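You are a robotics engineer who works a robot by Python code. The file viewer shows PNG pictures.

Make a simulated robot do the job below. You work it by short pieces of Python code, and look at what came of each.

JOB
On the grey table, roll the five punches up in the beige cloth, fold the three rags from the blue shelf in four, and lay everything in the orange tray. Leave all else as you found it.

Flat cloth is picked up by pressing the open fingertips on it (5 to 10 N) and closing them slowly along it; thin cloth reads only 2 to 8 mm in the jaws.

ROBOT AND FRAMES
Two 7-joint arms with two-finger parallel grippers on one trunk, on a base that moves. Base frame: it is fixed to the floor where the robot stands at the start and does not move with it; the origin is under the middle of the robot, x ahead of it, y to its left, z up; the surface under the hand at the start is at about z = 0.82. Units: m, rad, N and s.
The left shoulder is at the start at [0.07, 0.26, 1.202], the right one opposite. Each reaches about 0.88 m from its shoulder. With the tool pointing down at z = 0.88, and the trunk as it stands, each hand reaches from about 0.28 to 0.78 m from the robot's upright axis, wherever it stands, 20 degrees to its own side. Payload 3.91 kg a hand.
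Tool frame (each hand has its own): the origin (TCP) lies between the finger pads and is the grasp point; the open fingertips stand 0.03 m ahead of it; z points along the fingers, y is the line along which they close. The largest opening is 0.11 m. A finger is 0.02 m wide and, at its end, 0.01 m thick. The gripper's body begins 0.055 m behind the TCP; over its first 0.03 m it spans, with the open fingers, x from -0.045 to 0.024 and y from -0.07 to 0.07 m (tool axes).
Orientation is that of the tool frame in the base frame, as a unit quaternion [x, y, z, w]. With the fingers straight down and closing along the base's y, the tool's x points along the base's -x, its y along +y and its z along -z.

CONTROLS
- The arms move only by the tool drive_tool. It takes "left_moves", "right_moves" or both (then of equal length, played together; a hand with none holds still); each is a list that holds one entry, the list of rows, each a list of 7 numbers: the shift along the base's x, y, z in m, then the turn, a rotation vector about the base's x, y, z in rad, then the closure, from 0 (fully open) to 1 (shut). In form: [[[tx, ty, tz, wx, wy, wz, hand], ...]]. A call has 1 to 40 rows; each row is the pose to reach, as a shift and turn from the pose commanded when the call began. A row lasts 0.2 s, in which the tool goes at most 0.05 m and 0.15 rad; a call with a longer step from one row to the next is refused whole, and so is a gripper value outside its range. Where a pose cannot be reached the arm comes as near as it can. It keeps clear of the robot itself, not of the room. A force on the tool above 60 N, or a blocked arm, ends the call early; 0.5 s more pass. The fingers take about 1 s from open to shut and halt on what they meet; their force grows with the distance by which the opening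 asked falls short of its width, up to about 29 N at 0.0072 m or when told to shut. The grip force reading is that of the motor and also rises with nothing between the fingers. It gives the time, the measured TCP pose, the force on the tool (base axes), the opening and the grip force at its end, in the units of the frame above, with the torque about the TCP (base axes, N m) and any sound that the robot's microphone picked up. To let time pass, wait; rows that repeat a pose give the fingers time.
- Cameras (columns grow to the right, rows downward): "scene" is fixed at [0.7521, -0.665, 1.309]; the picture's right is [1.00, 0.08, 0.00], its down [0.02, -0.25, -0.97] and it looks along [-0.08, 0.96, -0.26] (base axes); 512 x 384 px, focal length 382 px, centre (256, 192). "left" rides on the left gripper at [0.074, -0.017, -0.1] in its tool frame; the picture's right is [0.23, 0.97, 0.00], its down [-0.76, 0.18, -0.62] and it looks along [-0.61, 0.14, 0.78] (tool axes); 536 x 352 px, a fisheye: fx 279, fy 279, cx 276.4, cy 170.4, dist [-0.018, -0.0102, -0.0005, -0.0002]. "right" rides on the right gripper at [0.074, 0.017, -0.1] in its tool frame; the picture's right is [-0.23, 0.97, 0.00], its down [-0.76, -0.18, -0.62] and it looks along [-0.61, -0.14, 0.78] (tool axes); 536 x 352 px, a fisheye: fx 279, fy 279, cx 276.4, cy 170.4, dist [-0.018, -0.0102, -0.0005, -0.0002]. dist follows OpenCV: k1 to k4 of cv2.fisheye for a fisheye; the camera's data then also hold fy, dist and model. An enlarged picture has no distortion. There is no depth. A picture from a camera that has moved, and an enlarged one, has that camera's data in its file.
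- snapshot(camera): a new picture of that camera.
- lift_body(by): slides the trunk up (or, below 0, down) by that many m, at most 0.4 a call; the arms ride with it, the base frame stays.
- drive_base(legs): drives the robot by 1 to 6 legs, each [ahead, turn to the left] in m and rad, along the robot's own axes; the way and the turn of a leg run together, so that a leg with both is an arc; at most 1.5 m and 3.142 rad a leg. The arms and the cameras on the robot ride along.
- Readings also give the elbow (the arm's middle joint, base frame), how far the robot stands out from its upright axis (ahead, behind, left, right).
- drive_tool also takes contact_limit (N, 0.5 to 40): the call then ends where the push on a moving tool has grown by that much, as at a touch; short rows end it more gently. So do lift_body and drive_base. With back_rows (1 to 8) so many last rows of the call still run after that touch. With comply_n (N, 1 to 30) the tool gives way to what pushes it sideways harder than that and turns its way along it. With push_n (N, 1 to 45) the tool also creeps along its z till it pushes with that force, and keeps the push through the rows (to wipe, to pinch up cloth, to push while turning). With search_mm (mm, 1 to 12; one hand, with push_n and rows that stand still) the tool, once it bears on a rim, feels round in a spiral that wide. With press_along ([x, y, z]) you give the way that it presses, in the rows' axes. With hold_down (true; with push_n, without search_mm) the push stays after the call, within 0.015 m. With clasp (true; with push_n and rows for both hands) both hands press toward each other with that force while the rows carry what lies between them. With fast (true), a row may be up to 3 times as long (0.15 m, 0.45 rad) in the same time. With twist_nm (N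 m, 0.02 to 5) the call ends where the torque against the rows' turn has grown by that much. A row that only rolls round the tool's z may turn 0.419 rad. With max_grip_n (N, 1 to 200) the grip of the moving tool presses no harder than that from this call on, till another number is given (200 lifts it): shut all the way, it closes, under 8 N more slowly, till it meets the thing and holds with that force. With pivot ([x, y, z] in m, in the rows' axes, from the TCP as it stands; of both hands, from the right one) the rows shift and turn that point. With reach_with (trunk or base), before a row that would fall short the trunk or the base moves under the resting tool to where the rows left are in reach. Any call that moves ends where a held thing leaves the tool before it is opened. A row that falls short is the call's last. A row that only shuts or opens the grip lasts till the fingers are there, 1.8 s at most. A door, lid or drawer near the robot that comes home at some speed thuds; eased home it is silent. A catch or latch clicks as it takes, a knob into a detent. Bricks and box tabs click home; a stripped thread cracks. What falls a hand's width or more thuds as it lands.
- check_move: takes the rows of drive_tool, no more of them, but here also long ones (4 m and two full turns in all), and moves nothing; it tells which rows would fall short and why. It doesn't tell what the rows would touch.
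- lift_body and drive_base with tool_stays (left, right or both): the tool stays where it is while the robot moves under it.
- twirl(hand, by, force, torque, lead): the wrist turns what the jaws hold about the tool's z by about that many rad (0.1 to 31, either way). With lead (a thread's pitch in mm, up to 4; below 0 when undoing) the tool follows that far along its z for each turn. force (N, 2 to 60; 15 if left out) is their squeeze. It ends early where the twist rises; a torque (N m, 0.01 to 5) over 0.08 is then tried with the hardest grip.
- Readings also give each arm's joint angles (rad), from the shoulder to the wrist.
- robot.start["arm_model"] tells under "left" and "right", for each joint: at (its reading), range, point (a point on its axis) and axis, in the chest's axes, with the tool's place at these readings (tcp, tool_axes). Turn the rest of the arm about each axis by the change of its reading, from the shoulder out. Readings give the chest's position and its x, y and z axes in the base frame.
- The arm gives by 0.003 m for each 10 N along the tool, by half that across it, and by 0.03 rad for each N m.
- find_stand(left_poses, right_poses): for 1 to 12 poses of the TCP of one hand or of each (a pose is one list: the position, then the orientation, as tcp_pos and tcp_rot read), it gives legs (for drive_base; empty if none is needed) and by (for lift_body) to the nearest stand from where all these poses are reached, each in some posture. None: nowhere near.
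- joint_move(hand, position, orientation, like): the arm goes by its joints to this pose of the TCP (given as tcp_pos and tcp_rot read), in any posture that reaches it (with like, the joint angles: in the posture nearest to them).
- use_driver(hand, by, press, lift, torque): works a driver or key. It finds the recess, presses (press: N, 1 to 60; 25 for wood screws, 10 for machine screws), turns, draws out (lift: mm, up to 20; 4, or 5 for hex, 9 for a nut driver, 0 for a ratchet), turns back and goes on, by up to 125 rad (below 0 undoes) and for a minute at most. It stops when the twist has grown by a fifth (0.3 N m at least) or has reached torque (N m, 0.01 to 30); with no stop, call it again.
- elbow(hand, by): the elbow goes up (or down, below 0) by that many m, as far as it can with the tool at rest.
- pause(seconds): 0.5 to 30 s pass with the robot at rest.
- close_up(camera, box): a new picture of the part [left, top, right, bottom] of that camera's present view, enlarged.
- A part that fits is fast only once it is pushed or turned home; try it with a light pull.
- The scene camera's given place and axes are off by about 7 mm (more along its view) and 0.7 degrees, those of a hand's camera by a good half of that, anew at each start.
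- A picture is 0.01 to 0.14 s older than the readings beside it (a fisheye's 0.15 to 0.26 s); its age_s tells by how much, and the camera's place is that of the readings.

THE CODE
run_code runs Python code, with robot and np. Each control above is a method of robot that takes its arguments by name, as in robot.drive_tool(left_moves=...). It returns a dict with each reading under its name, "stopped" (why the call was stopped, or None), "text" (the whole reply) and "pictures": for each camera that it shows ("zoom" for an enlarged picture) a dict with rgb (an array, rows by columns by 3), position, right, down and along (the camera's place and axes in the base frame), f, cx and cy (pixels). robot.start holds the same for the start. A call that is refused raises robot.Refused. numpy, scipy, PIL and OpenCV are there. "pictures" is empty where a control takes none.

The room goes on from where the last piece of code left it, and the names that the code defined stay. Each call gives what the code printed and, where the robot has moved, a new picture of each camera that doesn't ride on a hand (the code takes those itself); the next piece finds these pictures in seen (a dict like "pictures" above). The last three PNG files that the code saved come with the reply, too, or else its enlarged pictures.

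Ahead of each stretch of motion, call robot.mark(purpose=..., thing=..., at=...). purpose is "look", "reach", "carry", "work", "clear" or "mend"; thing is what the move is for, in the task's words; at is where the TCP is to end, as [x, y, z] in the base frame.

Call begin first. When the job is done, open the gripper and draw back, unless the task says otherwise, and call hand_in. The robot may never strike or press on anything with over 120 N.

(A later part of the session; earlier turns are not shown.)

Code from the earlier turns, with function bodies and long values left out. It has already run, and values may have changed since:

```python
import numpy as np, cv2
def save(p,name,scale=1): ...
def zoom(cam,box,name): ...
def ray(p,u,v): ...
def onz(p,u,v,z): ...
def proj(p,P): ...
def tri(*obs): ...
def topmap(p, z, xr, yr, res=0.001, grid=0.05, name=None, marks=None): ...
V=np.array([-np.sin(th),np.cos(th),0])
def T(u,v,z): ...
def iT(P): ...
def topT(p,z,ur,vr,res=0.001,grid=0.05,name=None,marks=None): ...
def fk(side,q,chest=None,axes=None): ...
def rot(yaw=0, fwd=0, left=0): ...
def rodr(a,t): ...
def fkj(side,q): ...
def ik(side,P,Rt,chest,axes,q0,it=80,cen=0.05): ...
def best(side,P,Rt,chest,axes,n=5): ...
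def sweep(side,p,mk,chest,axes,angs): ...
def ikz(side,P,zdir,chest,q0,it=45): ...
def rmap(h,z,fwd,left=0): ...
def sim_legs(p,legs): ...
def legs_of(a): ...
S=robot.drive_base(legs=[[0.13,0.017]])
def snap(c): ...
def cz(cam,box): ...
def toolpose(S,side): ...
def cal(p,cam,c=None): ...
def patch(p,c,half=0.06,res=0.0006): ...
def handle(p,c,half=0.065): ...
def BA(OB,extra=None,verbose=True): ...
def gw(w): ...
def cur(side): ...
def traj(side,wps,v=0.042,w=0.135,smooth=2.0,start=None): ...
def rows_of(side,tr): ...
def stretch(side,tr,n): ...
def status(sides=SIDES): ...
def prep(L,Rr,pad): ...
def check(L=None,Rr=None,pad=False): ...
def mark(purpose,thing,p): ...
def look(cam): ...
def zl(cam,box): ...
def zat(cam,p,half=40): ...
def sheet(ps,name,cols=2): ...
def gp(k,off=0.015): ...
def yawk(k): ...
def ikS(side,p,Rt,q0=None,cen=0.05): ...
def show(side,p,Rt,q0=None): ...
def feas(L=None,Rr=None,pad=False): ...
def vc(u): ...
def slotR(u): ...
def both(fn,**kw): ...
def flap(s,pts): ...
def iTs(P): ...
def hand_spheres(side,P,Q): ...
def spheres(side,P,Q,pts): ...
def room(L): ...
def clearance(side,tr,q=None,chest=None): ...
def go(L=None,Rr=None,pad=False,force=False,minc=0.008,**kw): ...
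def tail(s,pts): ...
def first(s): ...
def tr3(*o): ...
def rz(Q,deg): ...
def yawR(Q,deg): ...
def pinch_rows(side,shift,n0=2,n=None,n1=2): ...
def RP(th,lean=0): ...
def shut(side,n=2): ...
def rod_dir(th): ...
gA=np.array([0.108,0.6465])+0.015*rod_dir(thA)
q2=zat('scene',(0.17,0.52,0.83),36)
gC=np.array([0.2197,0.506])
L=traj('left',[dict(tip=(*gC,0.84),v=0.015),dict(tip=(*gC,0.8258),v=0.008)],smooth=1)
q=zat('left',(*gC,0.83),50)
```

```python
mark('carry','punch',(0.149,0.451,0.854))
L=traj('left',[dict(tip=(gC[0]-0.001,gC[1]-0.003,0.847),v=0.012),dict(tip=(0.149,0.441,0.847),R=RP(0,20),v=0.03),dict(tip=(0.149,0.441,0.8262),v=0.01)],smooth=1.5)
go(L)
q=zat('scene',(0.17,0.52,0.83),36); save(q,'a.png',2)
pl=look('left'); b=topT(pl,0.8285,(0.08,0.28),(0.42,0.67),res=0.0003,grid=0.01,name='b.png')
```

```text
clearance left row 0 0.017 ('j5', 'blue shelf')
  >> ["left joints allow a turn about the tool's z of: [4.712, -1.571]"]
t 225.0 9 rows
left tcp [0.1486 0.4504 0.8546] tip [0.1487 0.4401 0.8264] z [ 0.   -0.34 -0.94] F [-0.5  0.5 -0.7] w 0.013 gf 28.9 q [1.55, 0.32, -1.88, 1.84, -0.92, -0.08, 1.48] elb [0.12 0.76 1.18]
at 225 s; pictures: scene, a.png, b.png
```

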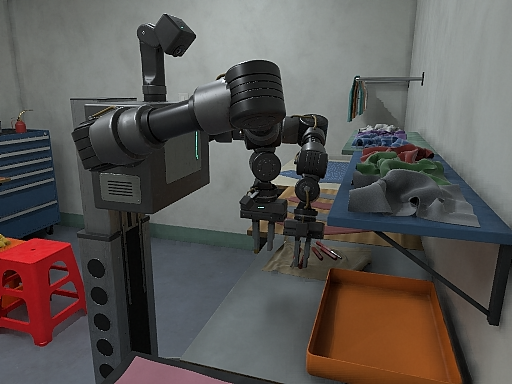

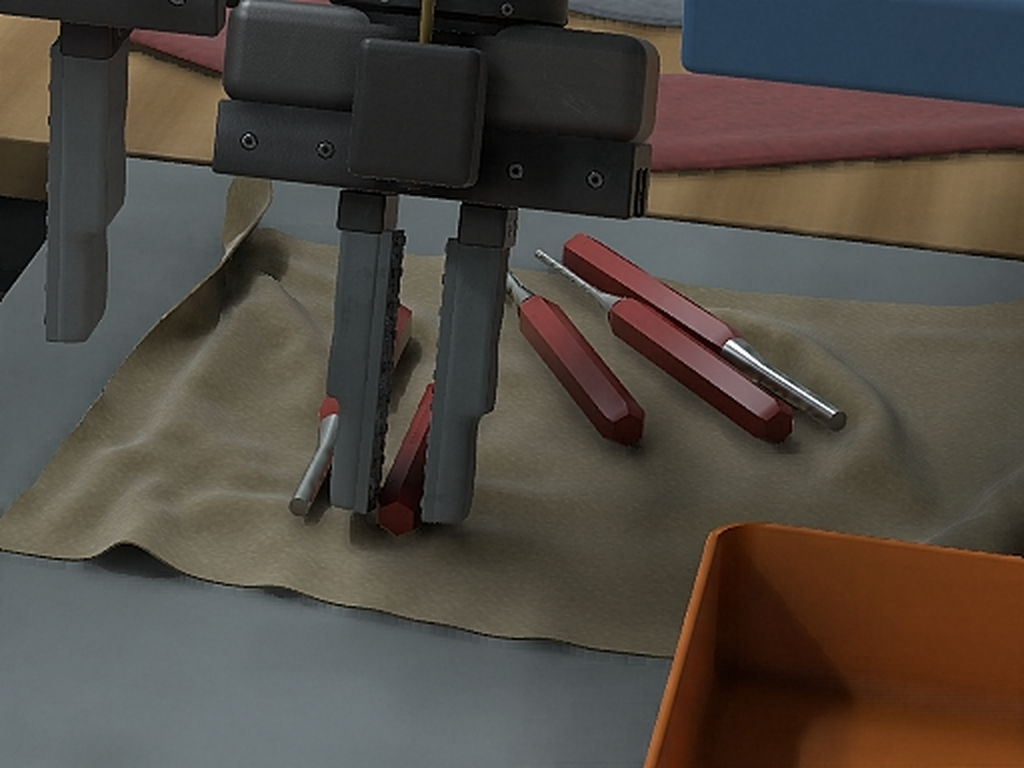

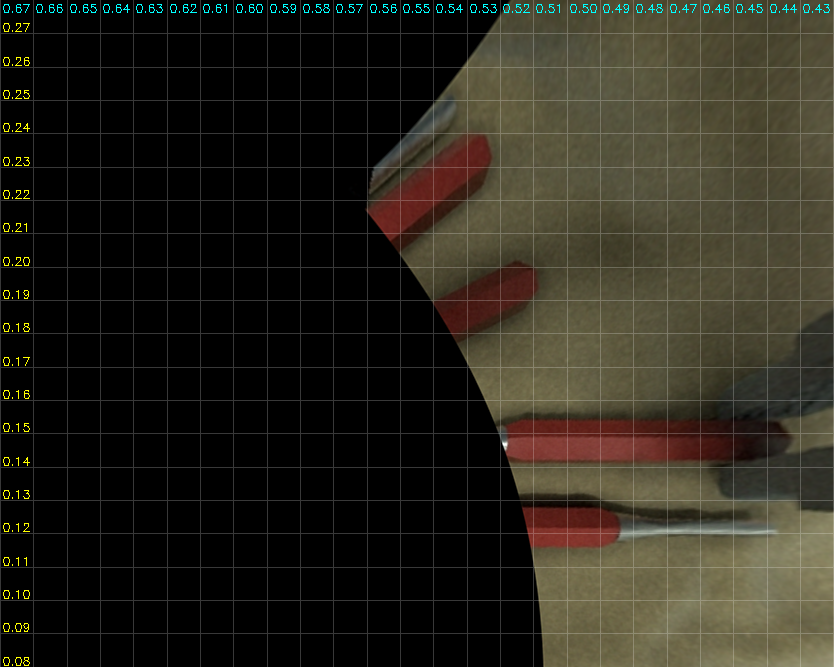

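```python
thB=26.3; nB=np.array([np.cos(np.radians(thB)),np.sin(np.radians(thB))])
gB=np.array([0.138,0.633])+0.006*rod_dir(thB)-0.002*nB
mark('reach','punch',(*gB,0.8545))
L=traj('left',[dict(g=gw(0.0175),n=2),dict(tip=(0.149,0.443,0.85),v=0.02),dict(tip=(*gB,0.846),R=RP(thB),g=gw(0.0125))],smooth=1.5)
go(L)
q=zat('left',(0.15,0.615,0.829),70); save(q,'a.png',1.5)
b=topT(q,0.8285,(0.10,0.20),(0.56,0.66),res=0.00015,grid=0.01,name='b.png',marks=[gB])
q2=zat('scene',(0.17,0.52,0.83),36); save(q2,'c.png',2)
```

```text
>> ["left joints allow a turn about the tool's z of: [4.887, -1.047]"]
t 227.4 9 rows
left tcp [0.1391 0.6279 0.876 ] tip [0.139  0.6279 0.846 ] z [-0.  0. -1.] F [-0.4  0.3  0.1] w 0.0124 gf 0.1 q [1.7, 0.53, -1.98, 2.0, -1.22, -0.04, 1.9] elb [0.09 0.84 1.23]
at 227 s; pictures: scene, a.png, b.png, c.png
```

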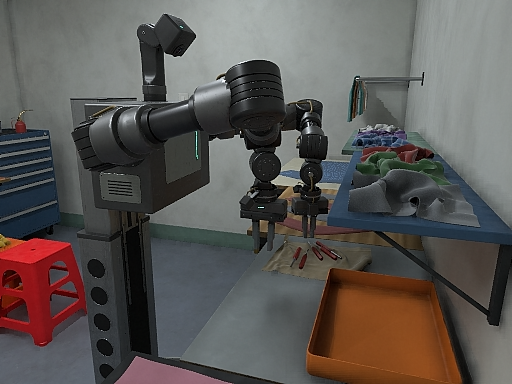

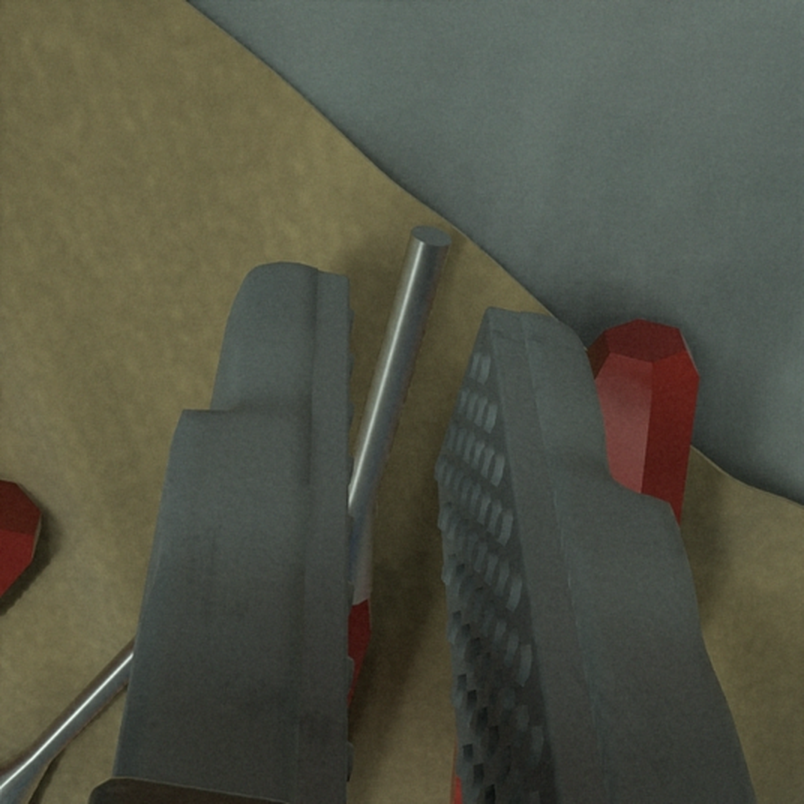

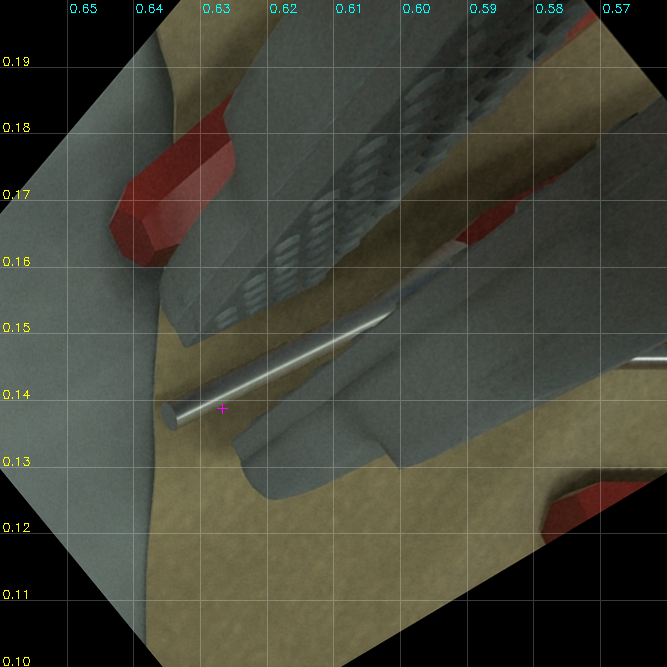

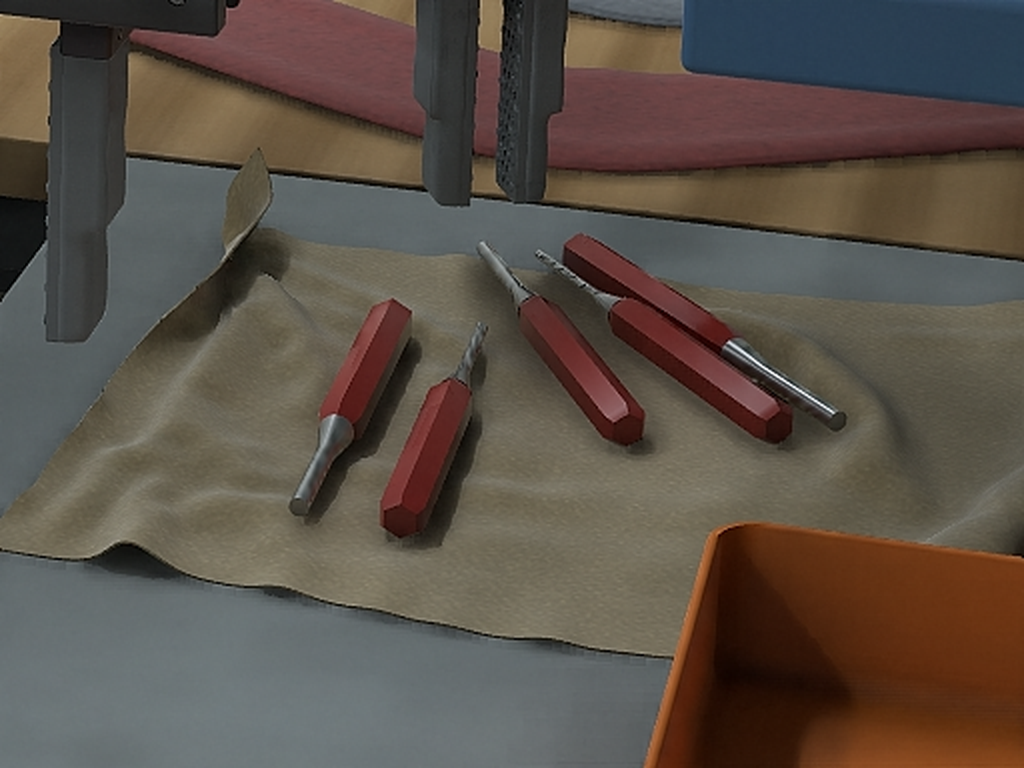

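```python
L=traj('left',[dict(tip=(*gB,0.8243),v=0.01)],smooth=1)
go(L); shut('left',1)
mark('carry','punch',(0.135,0.586,0.8545))
L=traj('left',[dict(tip=(*gB,0.847),v=0.012),dict(tip=(0.135,0.586,0.847),R=RP(0),v=0.03)],smooth=1.5)
go(L)
q2=zat('scene',(0.15,0.52,0.83),30); save(q2,'c.png',2)
pl=look('left'); save(pl,'a.png',2)
```

```text
>> ["left joints allow a turn about the tool's z of: [4.887, -1.047]"]
t 228.6 4 rows
left tcp [0.1388 0.6259 0.854 ] tip [0.1387 0.6259 0.824 ] z [-0.  0. -1.] F [-0.8 -0.1  0. ] w 0.0124 gf 0.1 q [1.67, 0.52, -2.01, 1.98, -1.18, -0.07, 1.89] elb [0.09 0.83 1.21]
  >> ["left joints allow a turn about the tool's z of: [4.887, -1.047]"]
t 229.2 1 rows
left tcp [0.139  0.6259 0.8538] tip [0.1389 0.626  0.8238] z [-0.  0. -1.] F [-0.8  0.1  0.4] w 0.004 gf 28.6 q [1.67, 0.52, -2.01, 1.98, -1.18, -0.07, 1.89] elb [0.09 0.83 1.21]
  >> ["left joints allow a turn about the tool's z of: [4.538, -1.396]"]
t 231.1 7 rows
left tcp [0.1351 0.5866 0.8778] tip [0.1351 0.5865 0.8478] z [ 0. -0. -1.] F [-0.5  0.3 -0.8] w 0.0038 gf 28.9 q [1.72, 0.42, -2.0, 2.01, -1.18, -0.03, 1.55] elb [0.1  0.8  1.23]
at 231 s; pictures: scene, c.png, a.png
```

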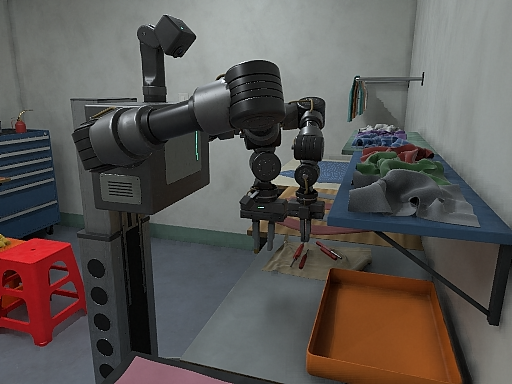

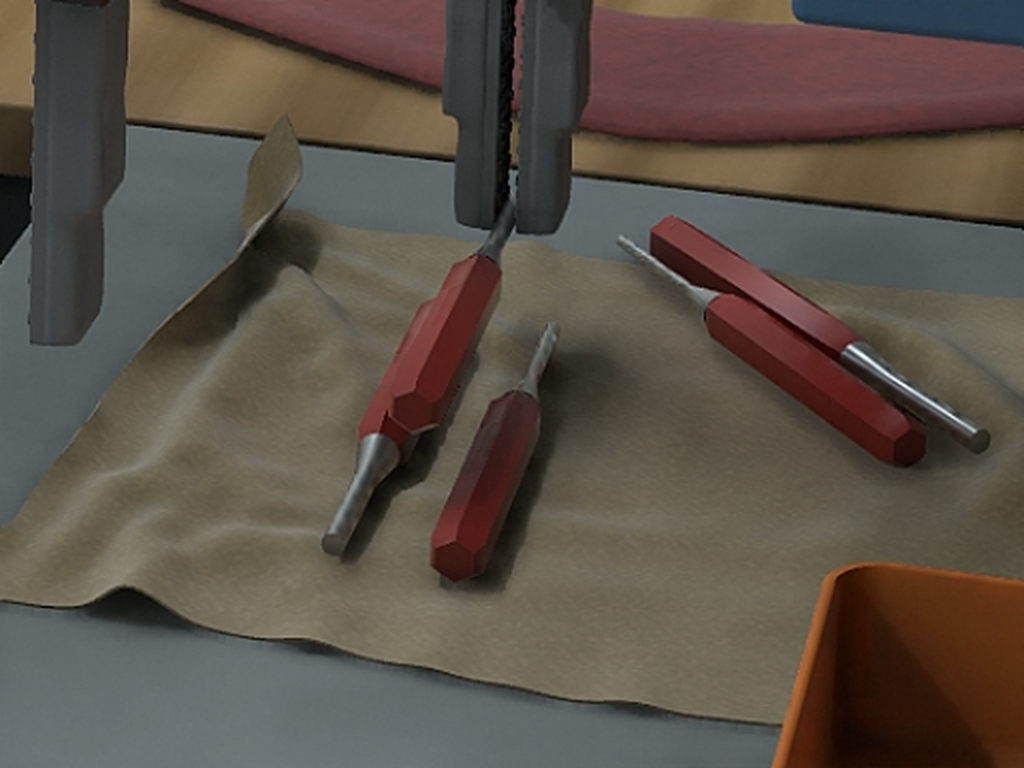

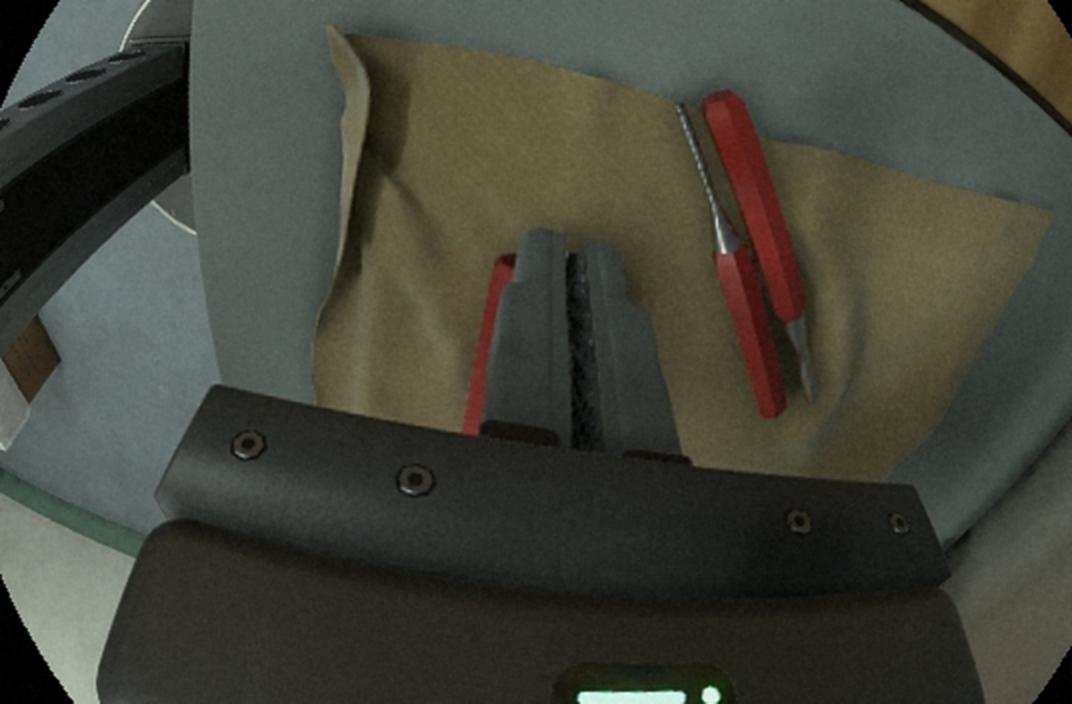

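```python
def ona(p,x,y,v):
    d=ray(p,x,y); o=p['position']; t=(v-iT(o)[1])/(d@V); return np.round(iT(o+t*d),4)
print('B end',ona(q2,413/2,405/2,0.458),'C end',ona(q2,456/2,560/2,0.437),'A tip',ona(q2,333/2,544/2,0.437))
print('B junc',ona(q2,490/2,258/2,0.543),'C junc',ona(q2,524/2,397/2,0.521),'A junc',ona(q2,378/2,445/2,0.486))
```

```text
B end [0.1363 0.458  0.8512] C end [0.1511 0.437  0.8252] A tip [0.1234 0.437  0.8248]
B junc [0.1385 0.543  0.8536] C junc [0.1516 0.521  0.8286] A junc [0.1236 0.486  0.8274]
at 231 s; pictures: none, as the robot has not moved
```

```python
L=traj('left',[dict(tip=(0.135,0.586,0.8243),v=0.008)],smooth=1.5)
go(L)
thE=39.7; eE=np.array([0.166,0.640]); sE=eE-0.019*rod_dir(thE)
mark('reach','punch',(*sE,0.8545))
L=traj('left',[dict(g=gw(0.0125),n=2),dict(tip=(0.135,0.590,0.845),v=0.02),dict(tip=(*sE,0.84),R=RP(thE),g=gw(0.019)),dict(tip=(*sE,0.8243),v=0.012)],smooth=1.5)
go(L)
q=zat('left',(0.165,0.64,0.829),60); save(q,'a.png',1.5)
b=topT(q,0.828,(0.12,0.22),(0.58,0.68),res=0.00015,grid=0.01,name='b.png',marks=[eE,sE])
q2=zat('scene',(0.17,0.53,0.83),36); save(q2,'c.png',2)
```

```text
>> ["left joints allow a turn about the tool's z of: [4.538, -1.396]"]
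t 232.4 5 rows
left tcp [0.1343 0.5862 0.8538] tip [0.1344 0.5861 0.8238] z [ 0. -0. -1.] F [-0.1  0.3 -0.3] w 0.0038 gf 29.1 q [1.67, 0.41, -2.01, 1.98, -1.16, -0.08, 1.53] elb [0.11 0.8  1.22]
  clearance left row 11 0.02 ('j5', 'green shelf')
  >> ["left joints allow a turn about the tool's z of: [5.061, -1.047]"]
t 235.2 12 rows
left tcp [0.1546 0.6545 0.8544] tip [0.1544 0.6545 0.8244] z [-0. -0. -1.] F [-0.5 -0.   0.3] w 0.0189 gf 0.0 q [1.65, 0.58, -1.99, 1.92, -1.19, -0.06, 2.0] elb [0.08 0.86 1.21]
at 235 s; pictures: scene, a.png, b.png, c.png
```

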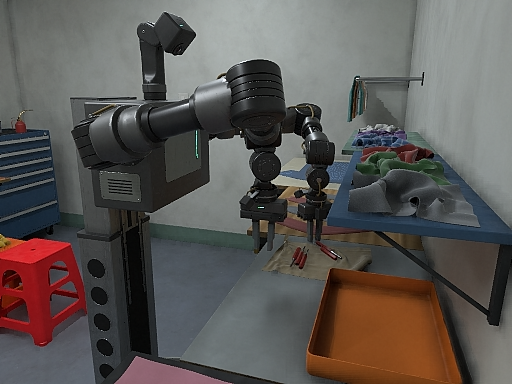

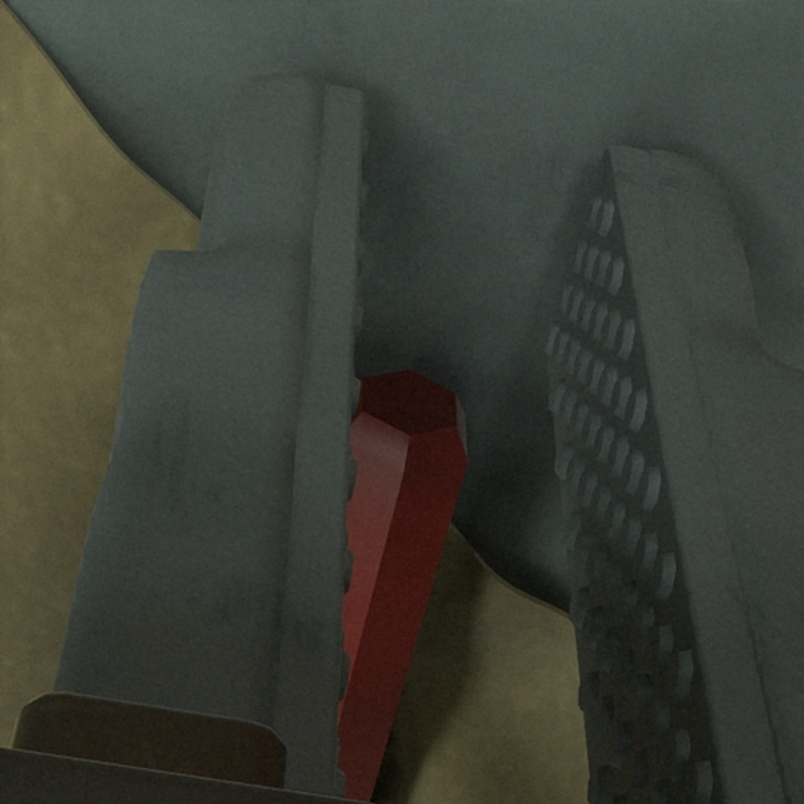

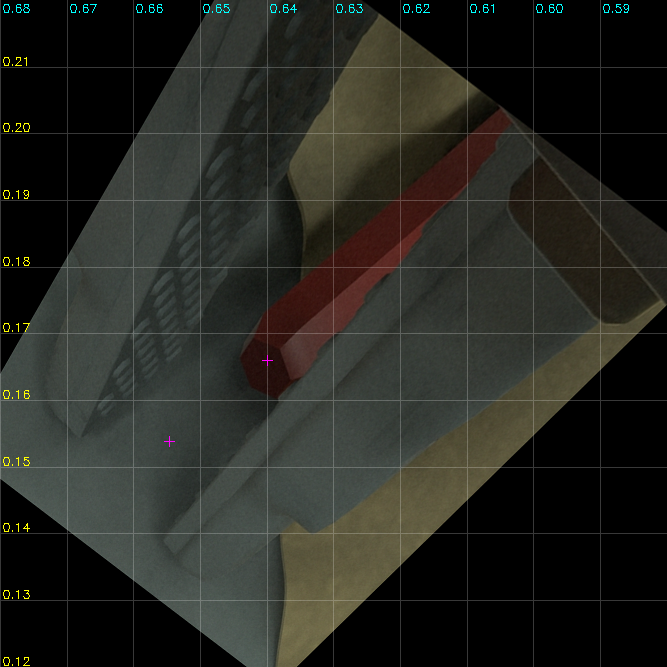

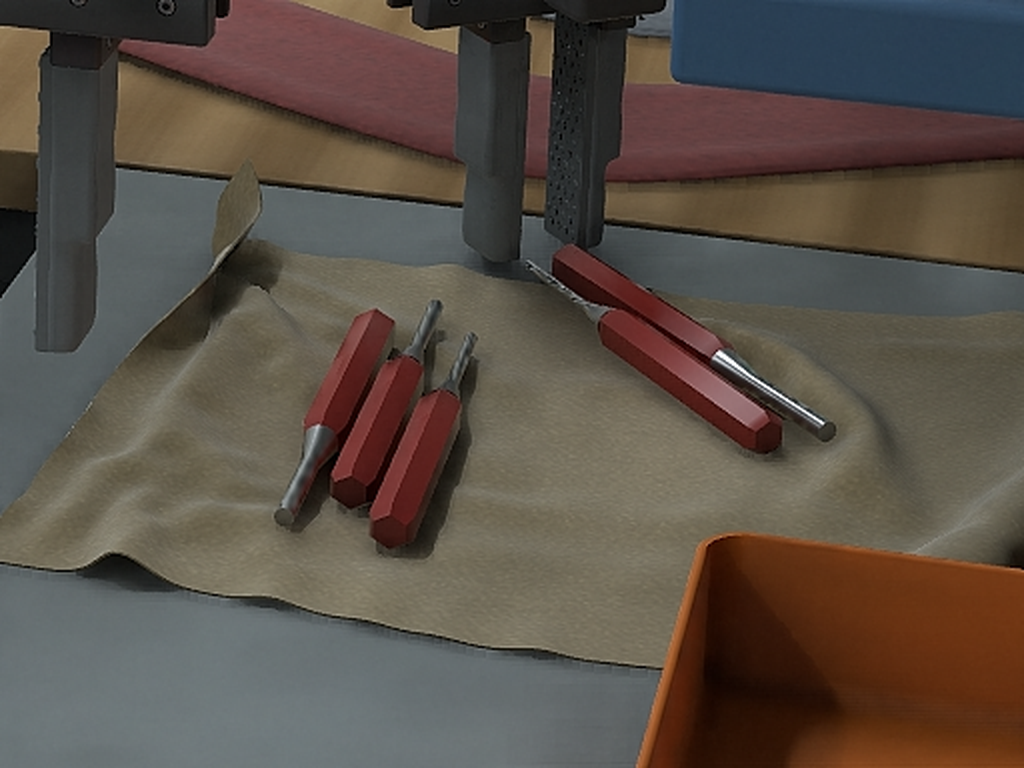

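```python
gE=eE+0.008*rod_dir(thE)
mark('reach','punch',(*gE,0.8545))
L=traj('left',[dict(tip=(*gE,0.8243),v=0.008)],smooth=1)
go(L); 
q2=zat('scene',(0.17,0.53,0.83),36); save(q2,'c.png',2)
q=zat('left',(0.175,0.63,0.829),60); save(q,'a.png',1.5)
```

```text
clearance left row 0 0.018 ('j5', 'green shelf')
  >> ["left joints allow a turn about the tool's z of: [5.061, -1.047]"]
t 236.6 5 rows
left tcp [0.1711 0.6337 0.8544] tip [0.171  0.6337 0.8244] z [-0. -0. -1.] F [-0.4  0.2  0.5] w 0.0189 gf 0.0 q [1.64, 0.52, -1.98, 1.84, -1.2, -0.04, 1.99] elb [0.09 0.84 1.21]
at 237 s; pictures: scene, c.png, a.png
```

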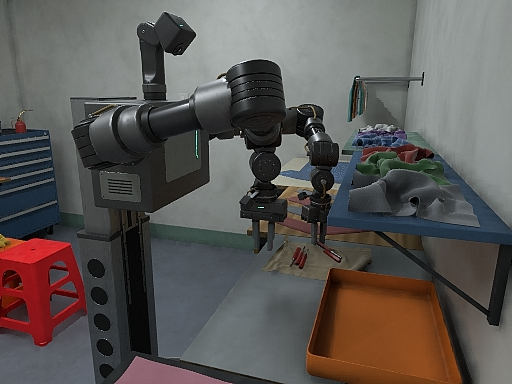

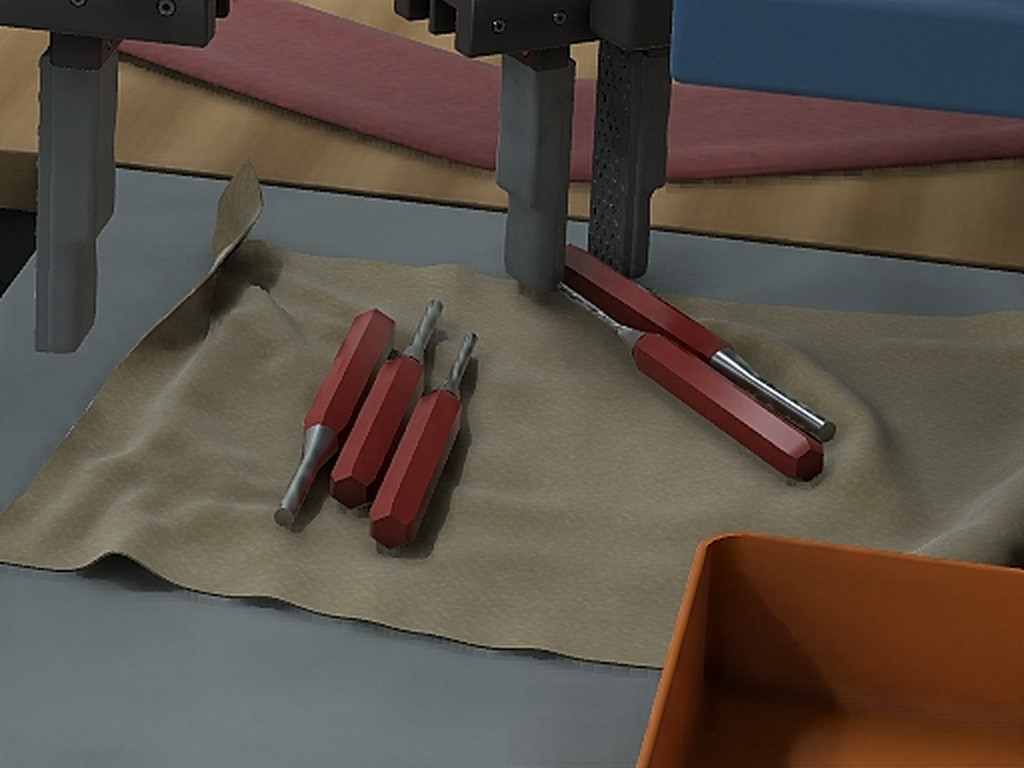

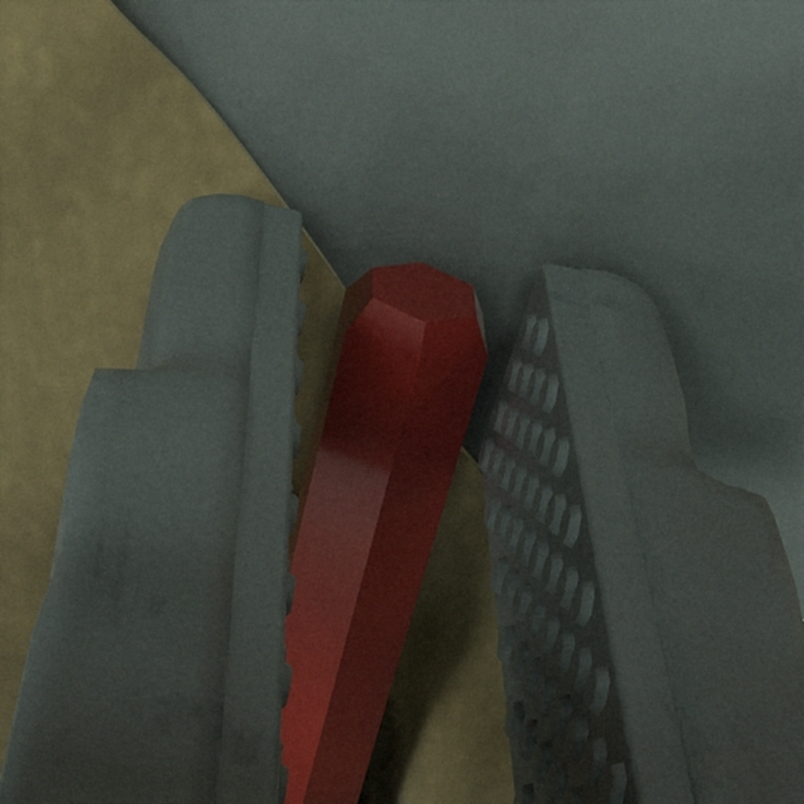

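```python
shut('left',1)
mark('carry','punch',(0.1285,0.564,0.866))
g2=gE-0.002*rod_dir(thE)
L=traj('left',[dict(tip=(*g2,0.826),v=0.004),dict(tip=(*g2,0.848),v=0.015),dict(tip=(0.1285,0.564,0.85),R=RP(0),v=0.03),dict(tip=(0.1285,0.564,0.841),v=0.01)],smooth=1.5)
go(L)
q2=zat('scene',(0.15,0.52,0.83),30); save(q2,'c.png',2)
```

```text
clearance left row 0 0.022 ('j5', 'green shelf')
  >> ["left joints allow a turn about the tool's z of: [5.061, -1.047]"]
t 237.4 1 rows
left tcp [0.1714 0.6339 0.8542] tip [0.1712 0.6338 0.8242] z [-0. -0. -1.] F [-0.2  0.4  0.2] w 0.013 gf 29.0 q [1.64, 0.52, -1.98, 1.84, -1.2, -0.04, 1.99] elb [0.09 0.84 1.21]
  clearance left row 0 0.022 ('j5', 'green shelf')
  >> ["left joints allow a turn about the tool's z of: [4.712, -1.396]"]
t 239.9 10 rows
left tcp [0.1283 0.5633 0.8713] tip [0.1284 0.5633 0.8413] z [ 0.  0. -1.] F [-0.4  0.4 -0.6] w 0.013 gf 29.5 q [1.7, 0.36, -1.99, 2.0, -1.18, -0.05, 1.61] elb [0.11 0.78 1.23]
at 240 s; pictures: scene, c.png
```

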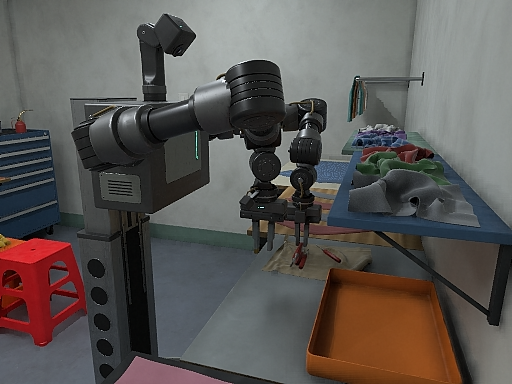

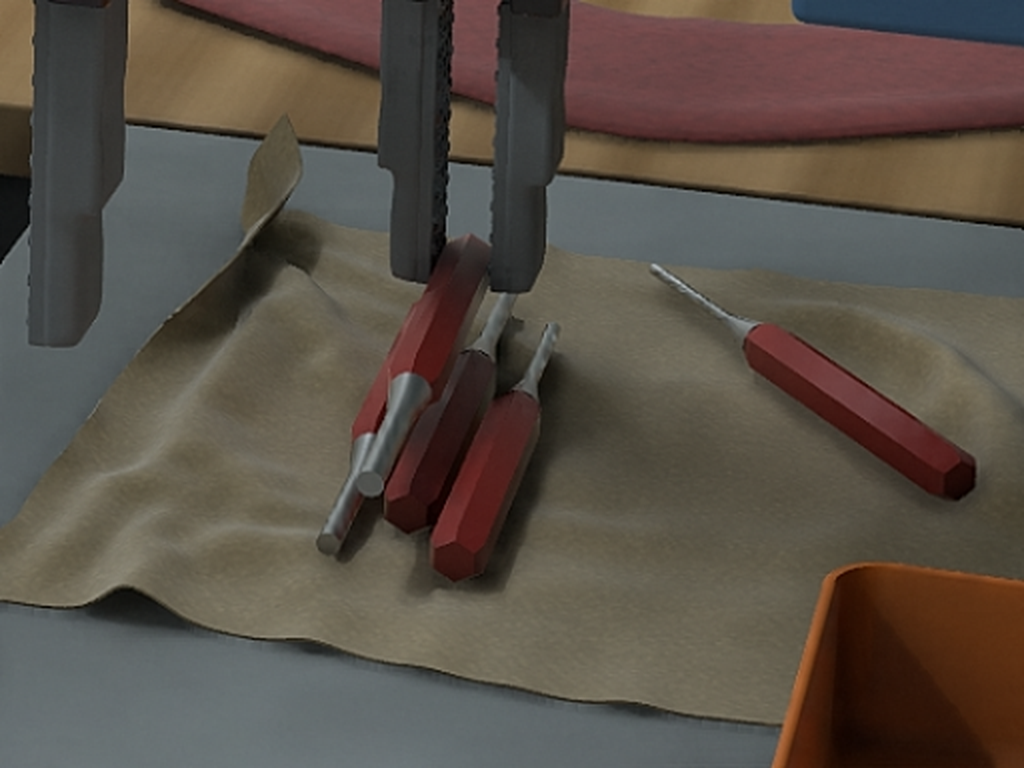

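```python
L=traj('left',[dict(tip=(0.1285,0.564,0.8362),v=0.004)],smooth=1)
go(L)
thD=38.5; gD=np.array([0.168,0.618])+0.007*rod_dir(thD)
mark('reach','punch',(*gD,0.8545))
L=traj('left',[dict(g=gw(0.018),n=2),dict(tip=(0.1285,0.566,0.858),v=0.02),dict(tip=(*gD,0.85),R=RP(thD),g=gw(0.0145))],smooth=1.5)
go(L)
q=zat('left',(0.18,0.60,0.829),70); save(q,'a.png',1.5)
b=topT(q,0.828,(0.12,0.22),(0.56,0.66),res=0.00015,grid=0.01,name='b.png',marks=[gD])
q2=zat('scene',(0.17,0.53,0.83),36); save(q2,'c.png',2)
```

```text
>> ["left joints allow a turn about the tool's z of: [4.712, -1.396]"]
t 241.0 3 rows
left tcp [0.1277 0.5643 0.8665] tip [0.1279 0.5643 0.8365] z [ 0.01  0.   -1.  ] F [0.  0.4 0. ] w 0.013 gf 29.6 q [1.69, 0.36, -2.0, 2.0, -1.18, -0.06, 1.61] elb [0.11 0.78 1.23]
  >> ["left joints allow a turn about the tool's z of: [5.061, -0.873]"]
t 243.6 10 rows
left tcp [0.1731 0.6128 0.8794] tip [0.173  0.6127 0.8494] z [-0. -0. -1.] F [-0.4  0.2  0.3] w 0.0151 gf 0.0 q [1.71, 0.48, -1.97, 1.86, -1.21, 0.02, 2.04] elb [0.1  0.82 1.23]
at 244 s; pictures: scene, a.png, b.png, c.png
```

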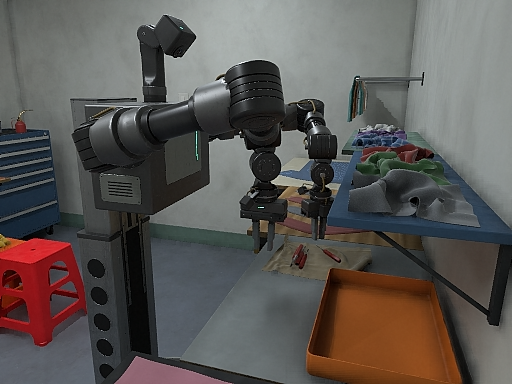

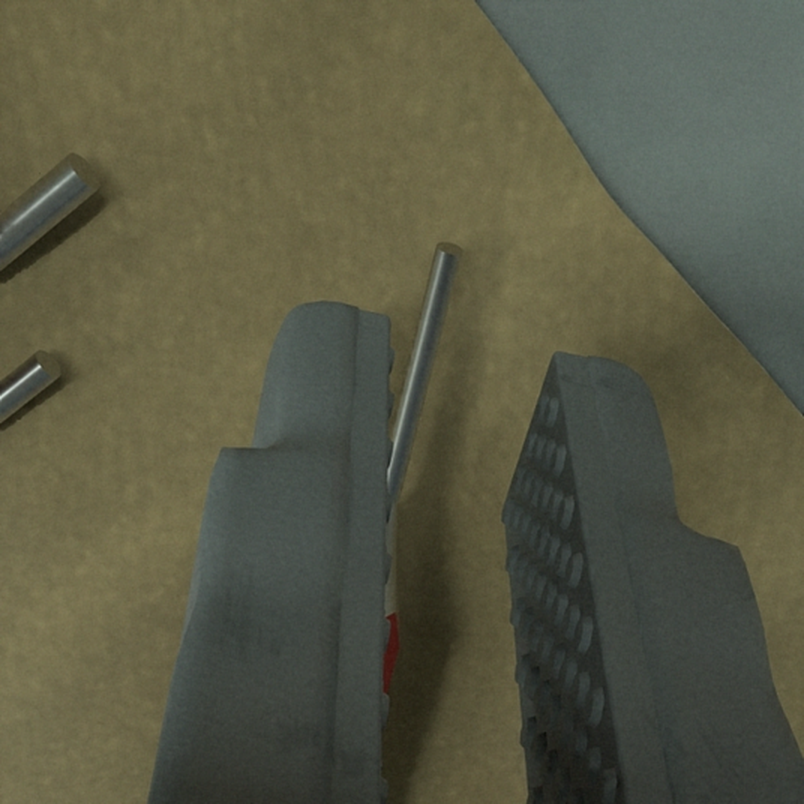

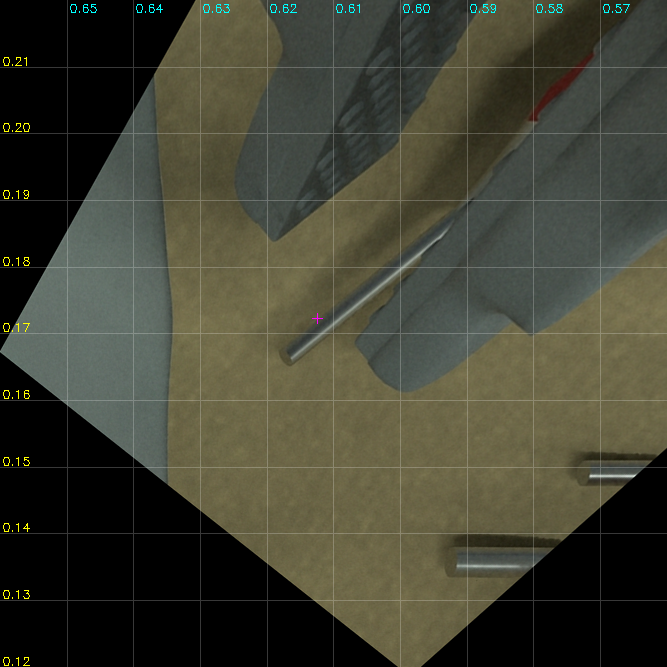

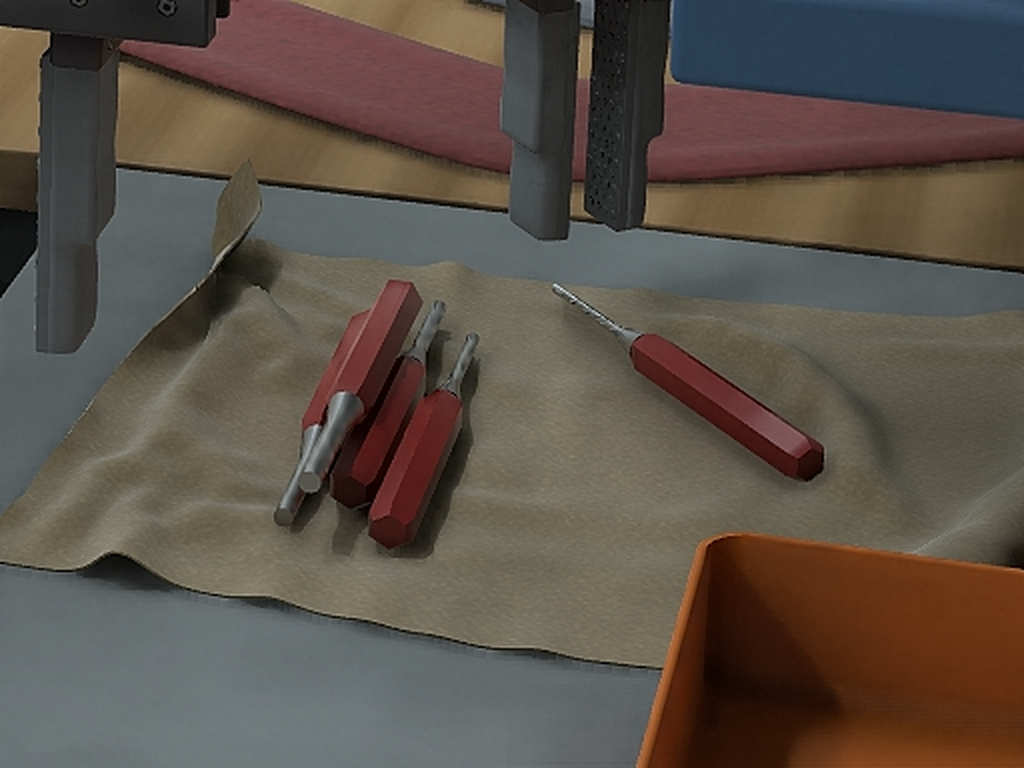

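```python
thD=39; gD=np.array([0.1665,0.617])+0.007*rod_dir(thD)
L=traj('left',[dict(tip=(*gD,0.8243),R=RP(thD),v=0.012)],smooth=1)
go(L); shut('left',1)
mark('carry','punch',(0.142,0.585,0.866))
L=traj('left',[dict(tip=(*gD,0.851),v=0.015),dict(tip=(0.1425,0.585,0.852),R=RP(0),v=0.03),dict(tip=(0.1425,0.585,0.845),v=0.01)],smooth=1.5)
go(L)
q2=zat('scene',(0.15,0.52,0.83),30); save(q2,'c.png',2)
```

```text
>> ["left joints allow a turn about the tool's z of: [5.061, -0.873]"]
t 244.7 4 rows
left tcp [0.1705 0.6113 0.8545] tip [0.1706 0.6113 0.8245] z [ 0.  0. -1.] F [-0.4  0.2  0.2] w 0.0151 gf 0.0 q [1.66, 0.46, -1.98, 1.85, -1.19, -0.03, 2.04] elb [0.1  0.82 1.21]
  >> ["left joints allow a turn about the tool's z of: [5.061, -0.873]"]
t 245.3 1 rows
left tcp [0.1707 0.6114 0.8543] tip [0.1708 0.6115 0.8243] z [ 0.  0. -1.] F [-0.4  0.2  0.6] w 0.0023 gf 28.3 q [1.66, 0.46, -1.98, 1.85, -1.19, -0.03, 2.04] elb [0.1  0.82 1.21]
  >> ["left joints allow a turn about the tool's z of: [4.538, -1.396]"]
t 247.6 10 rows
left tcp [0.1425 0.5847 0.8749] tip [0.1424 0.5848 0.8449] z [-0.  0. -1.] F [-0.1 -0.  -0.5] w 0.0023 gf 29.0 q [1.71, 0.41, -2.0, 1.96, -1.18, -0.02, 1.52] elb [0.1  0.8  1.23]
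at 248 s; pictures: scene, c.png
```

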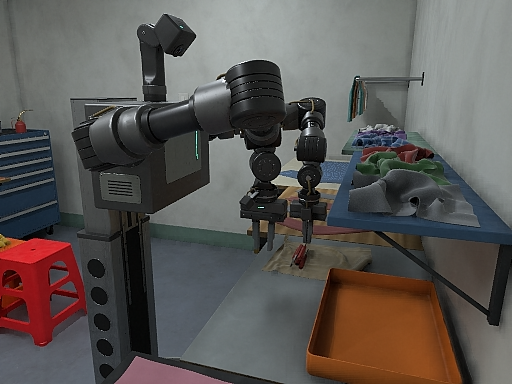

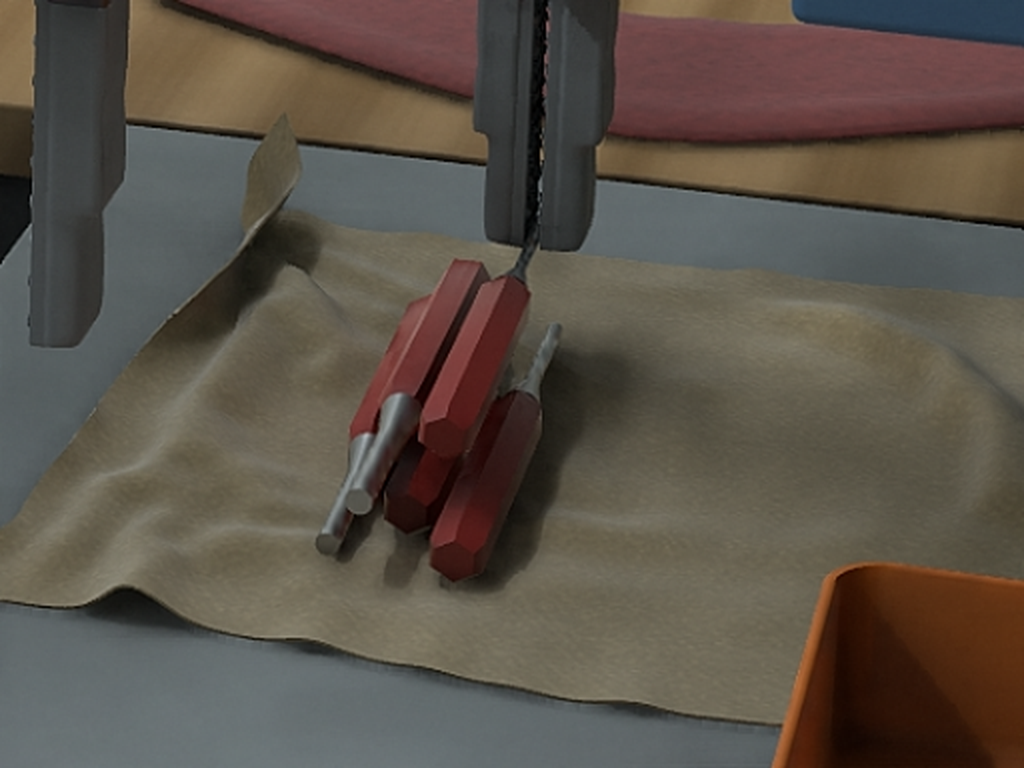

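```python
L=traj('left',[dict(tip=(0.1425,0.585,0.836),v=0.004)],smooth=1)
go(L)
mark('reach','beige cloth',(0.062,0.618,0.90))
L=traj('left',[dict(g=gw(0.0125),n=2),dict(tip=(0.1425,0.592,0.862),v=0.02),dict(tip=(0.062,0.618,0.875),g=gw(0.03))],smooth=1.5)
Rr=traj('right',[dict(n=3),dict(tip=(0.047,0.411,0.86),g=gw(0.024))],smooth=1.5)
go(L,Rr,pad=True)
pl=look('left'); pr=look('right')
ql=zat('left',(0.07,0.62,0.835),70); qr=zat('right',(0.05,0.41,0.822),70); q2=zat('scene',(0.10,0.53,0.83),36)
sheet([ql,qr],'a.png'); save(q2,'c.png',2)
b=topT(qr,0.822,(0.0,0.12),(0.36,0.48),res=0.0002,grid=0.01,name='b.png')
```

```text
>> ["left joints allow a turn about the tool's z of: [4.538, -1.396]"]
t 248.8 4 rows
left tcp [0.1429 0.585  0.8664] tip [0.1428 0.5851 0.8364] z [-0.  0. -1.] F [-0.5 -0.1  0.7] w 0.0023 gf 28.8 q [1.69, 0.41, -2.0, 1.95, -1.18, -0.03, 1.51] elb [0.11 0.8  1.23]
  >> ["left joints allow a turn about the tool's z of: [4.712, -1.222]", "right joints allow a turn about the tool's z of: [0.873, -5.061]"]
t 251.2 7 rows
left tcp [0.0614 0.618  0.9054] tip [0.0615 0.618  0.8754] z [ 0.  0. -1.] F [-0.2  0.1  0.2] w 0.0307 gf 0.1 q [1.78, 0.52, -1.98, 2.34, -1.22, -0.08, 1.77] elb [0.09 0.84 1.25]
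right tcp [0.0468 0.4116 0.8902] tip [0.0468 0.4114 0.8602] z [-0.   -0.01 -1.  ] F [-0.1  0.2  0.6] w 0.0248 gf 0.1 q [1.74, -0.07, -1.92, 2.02, -1.17, 0.0, 2.06] elb [0.12 0.21 1.25]
at 251 s; pictures: scene, a.png, c.png, b.png
```

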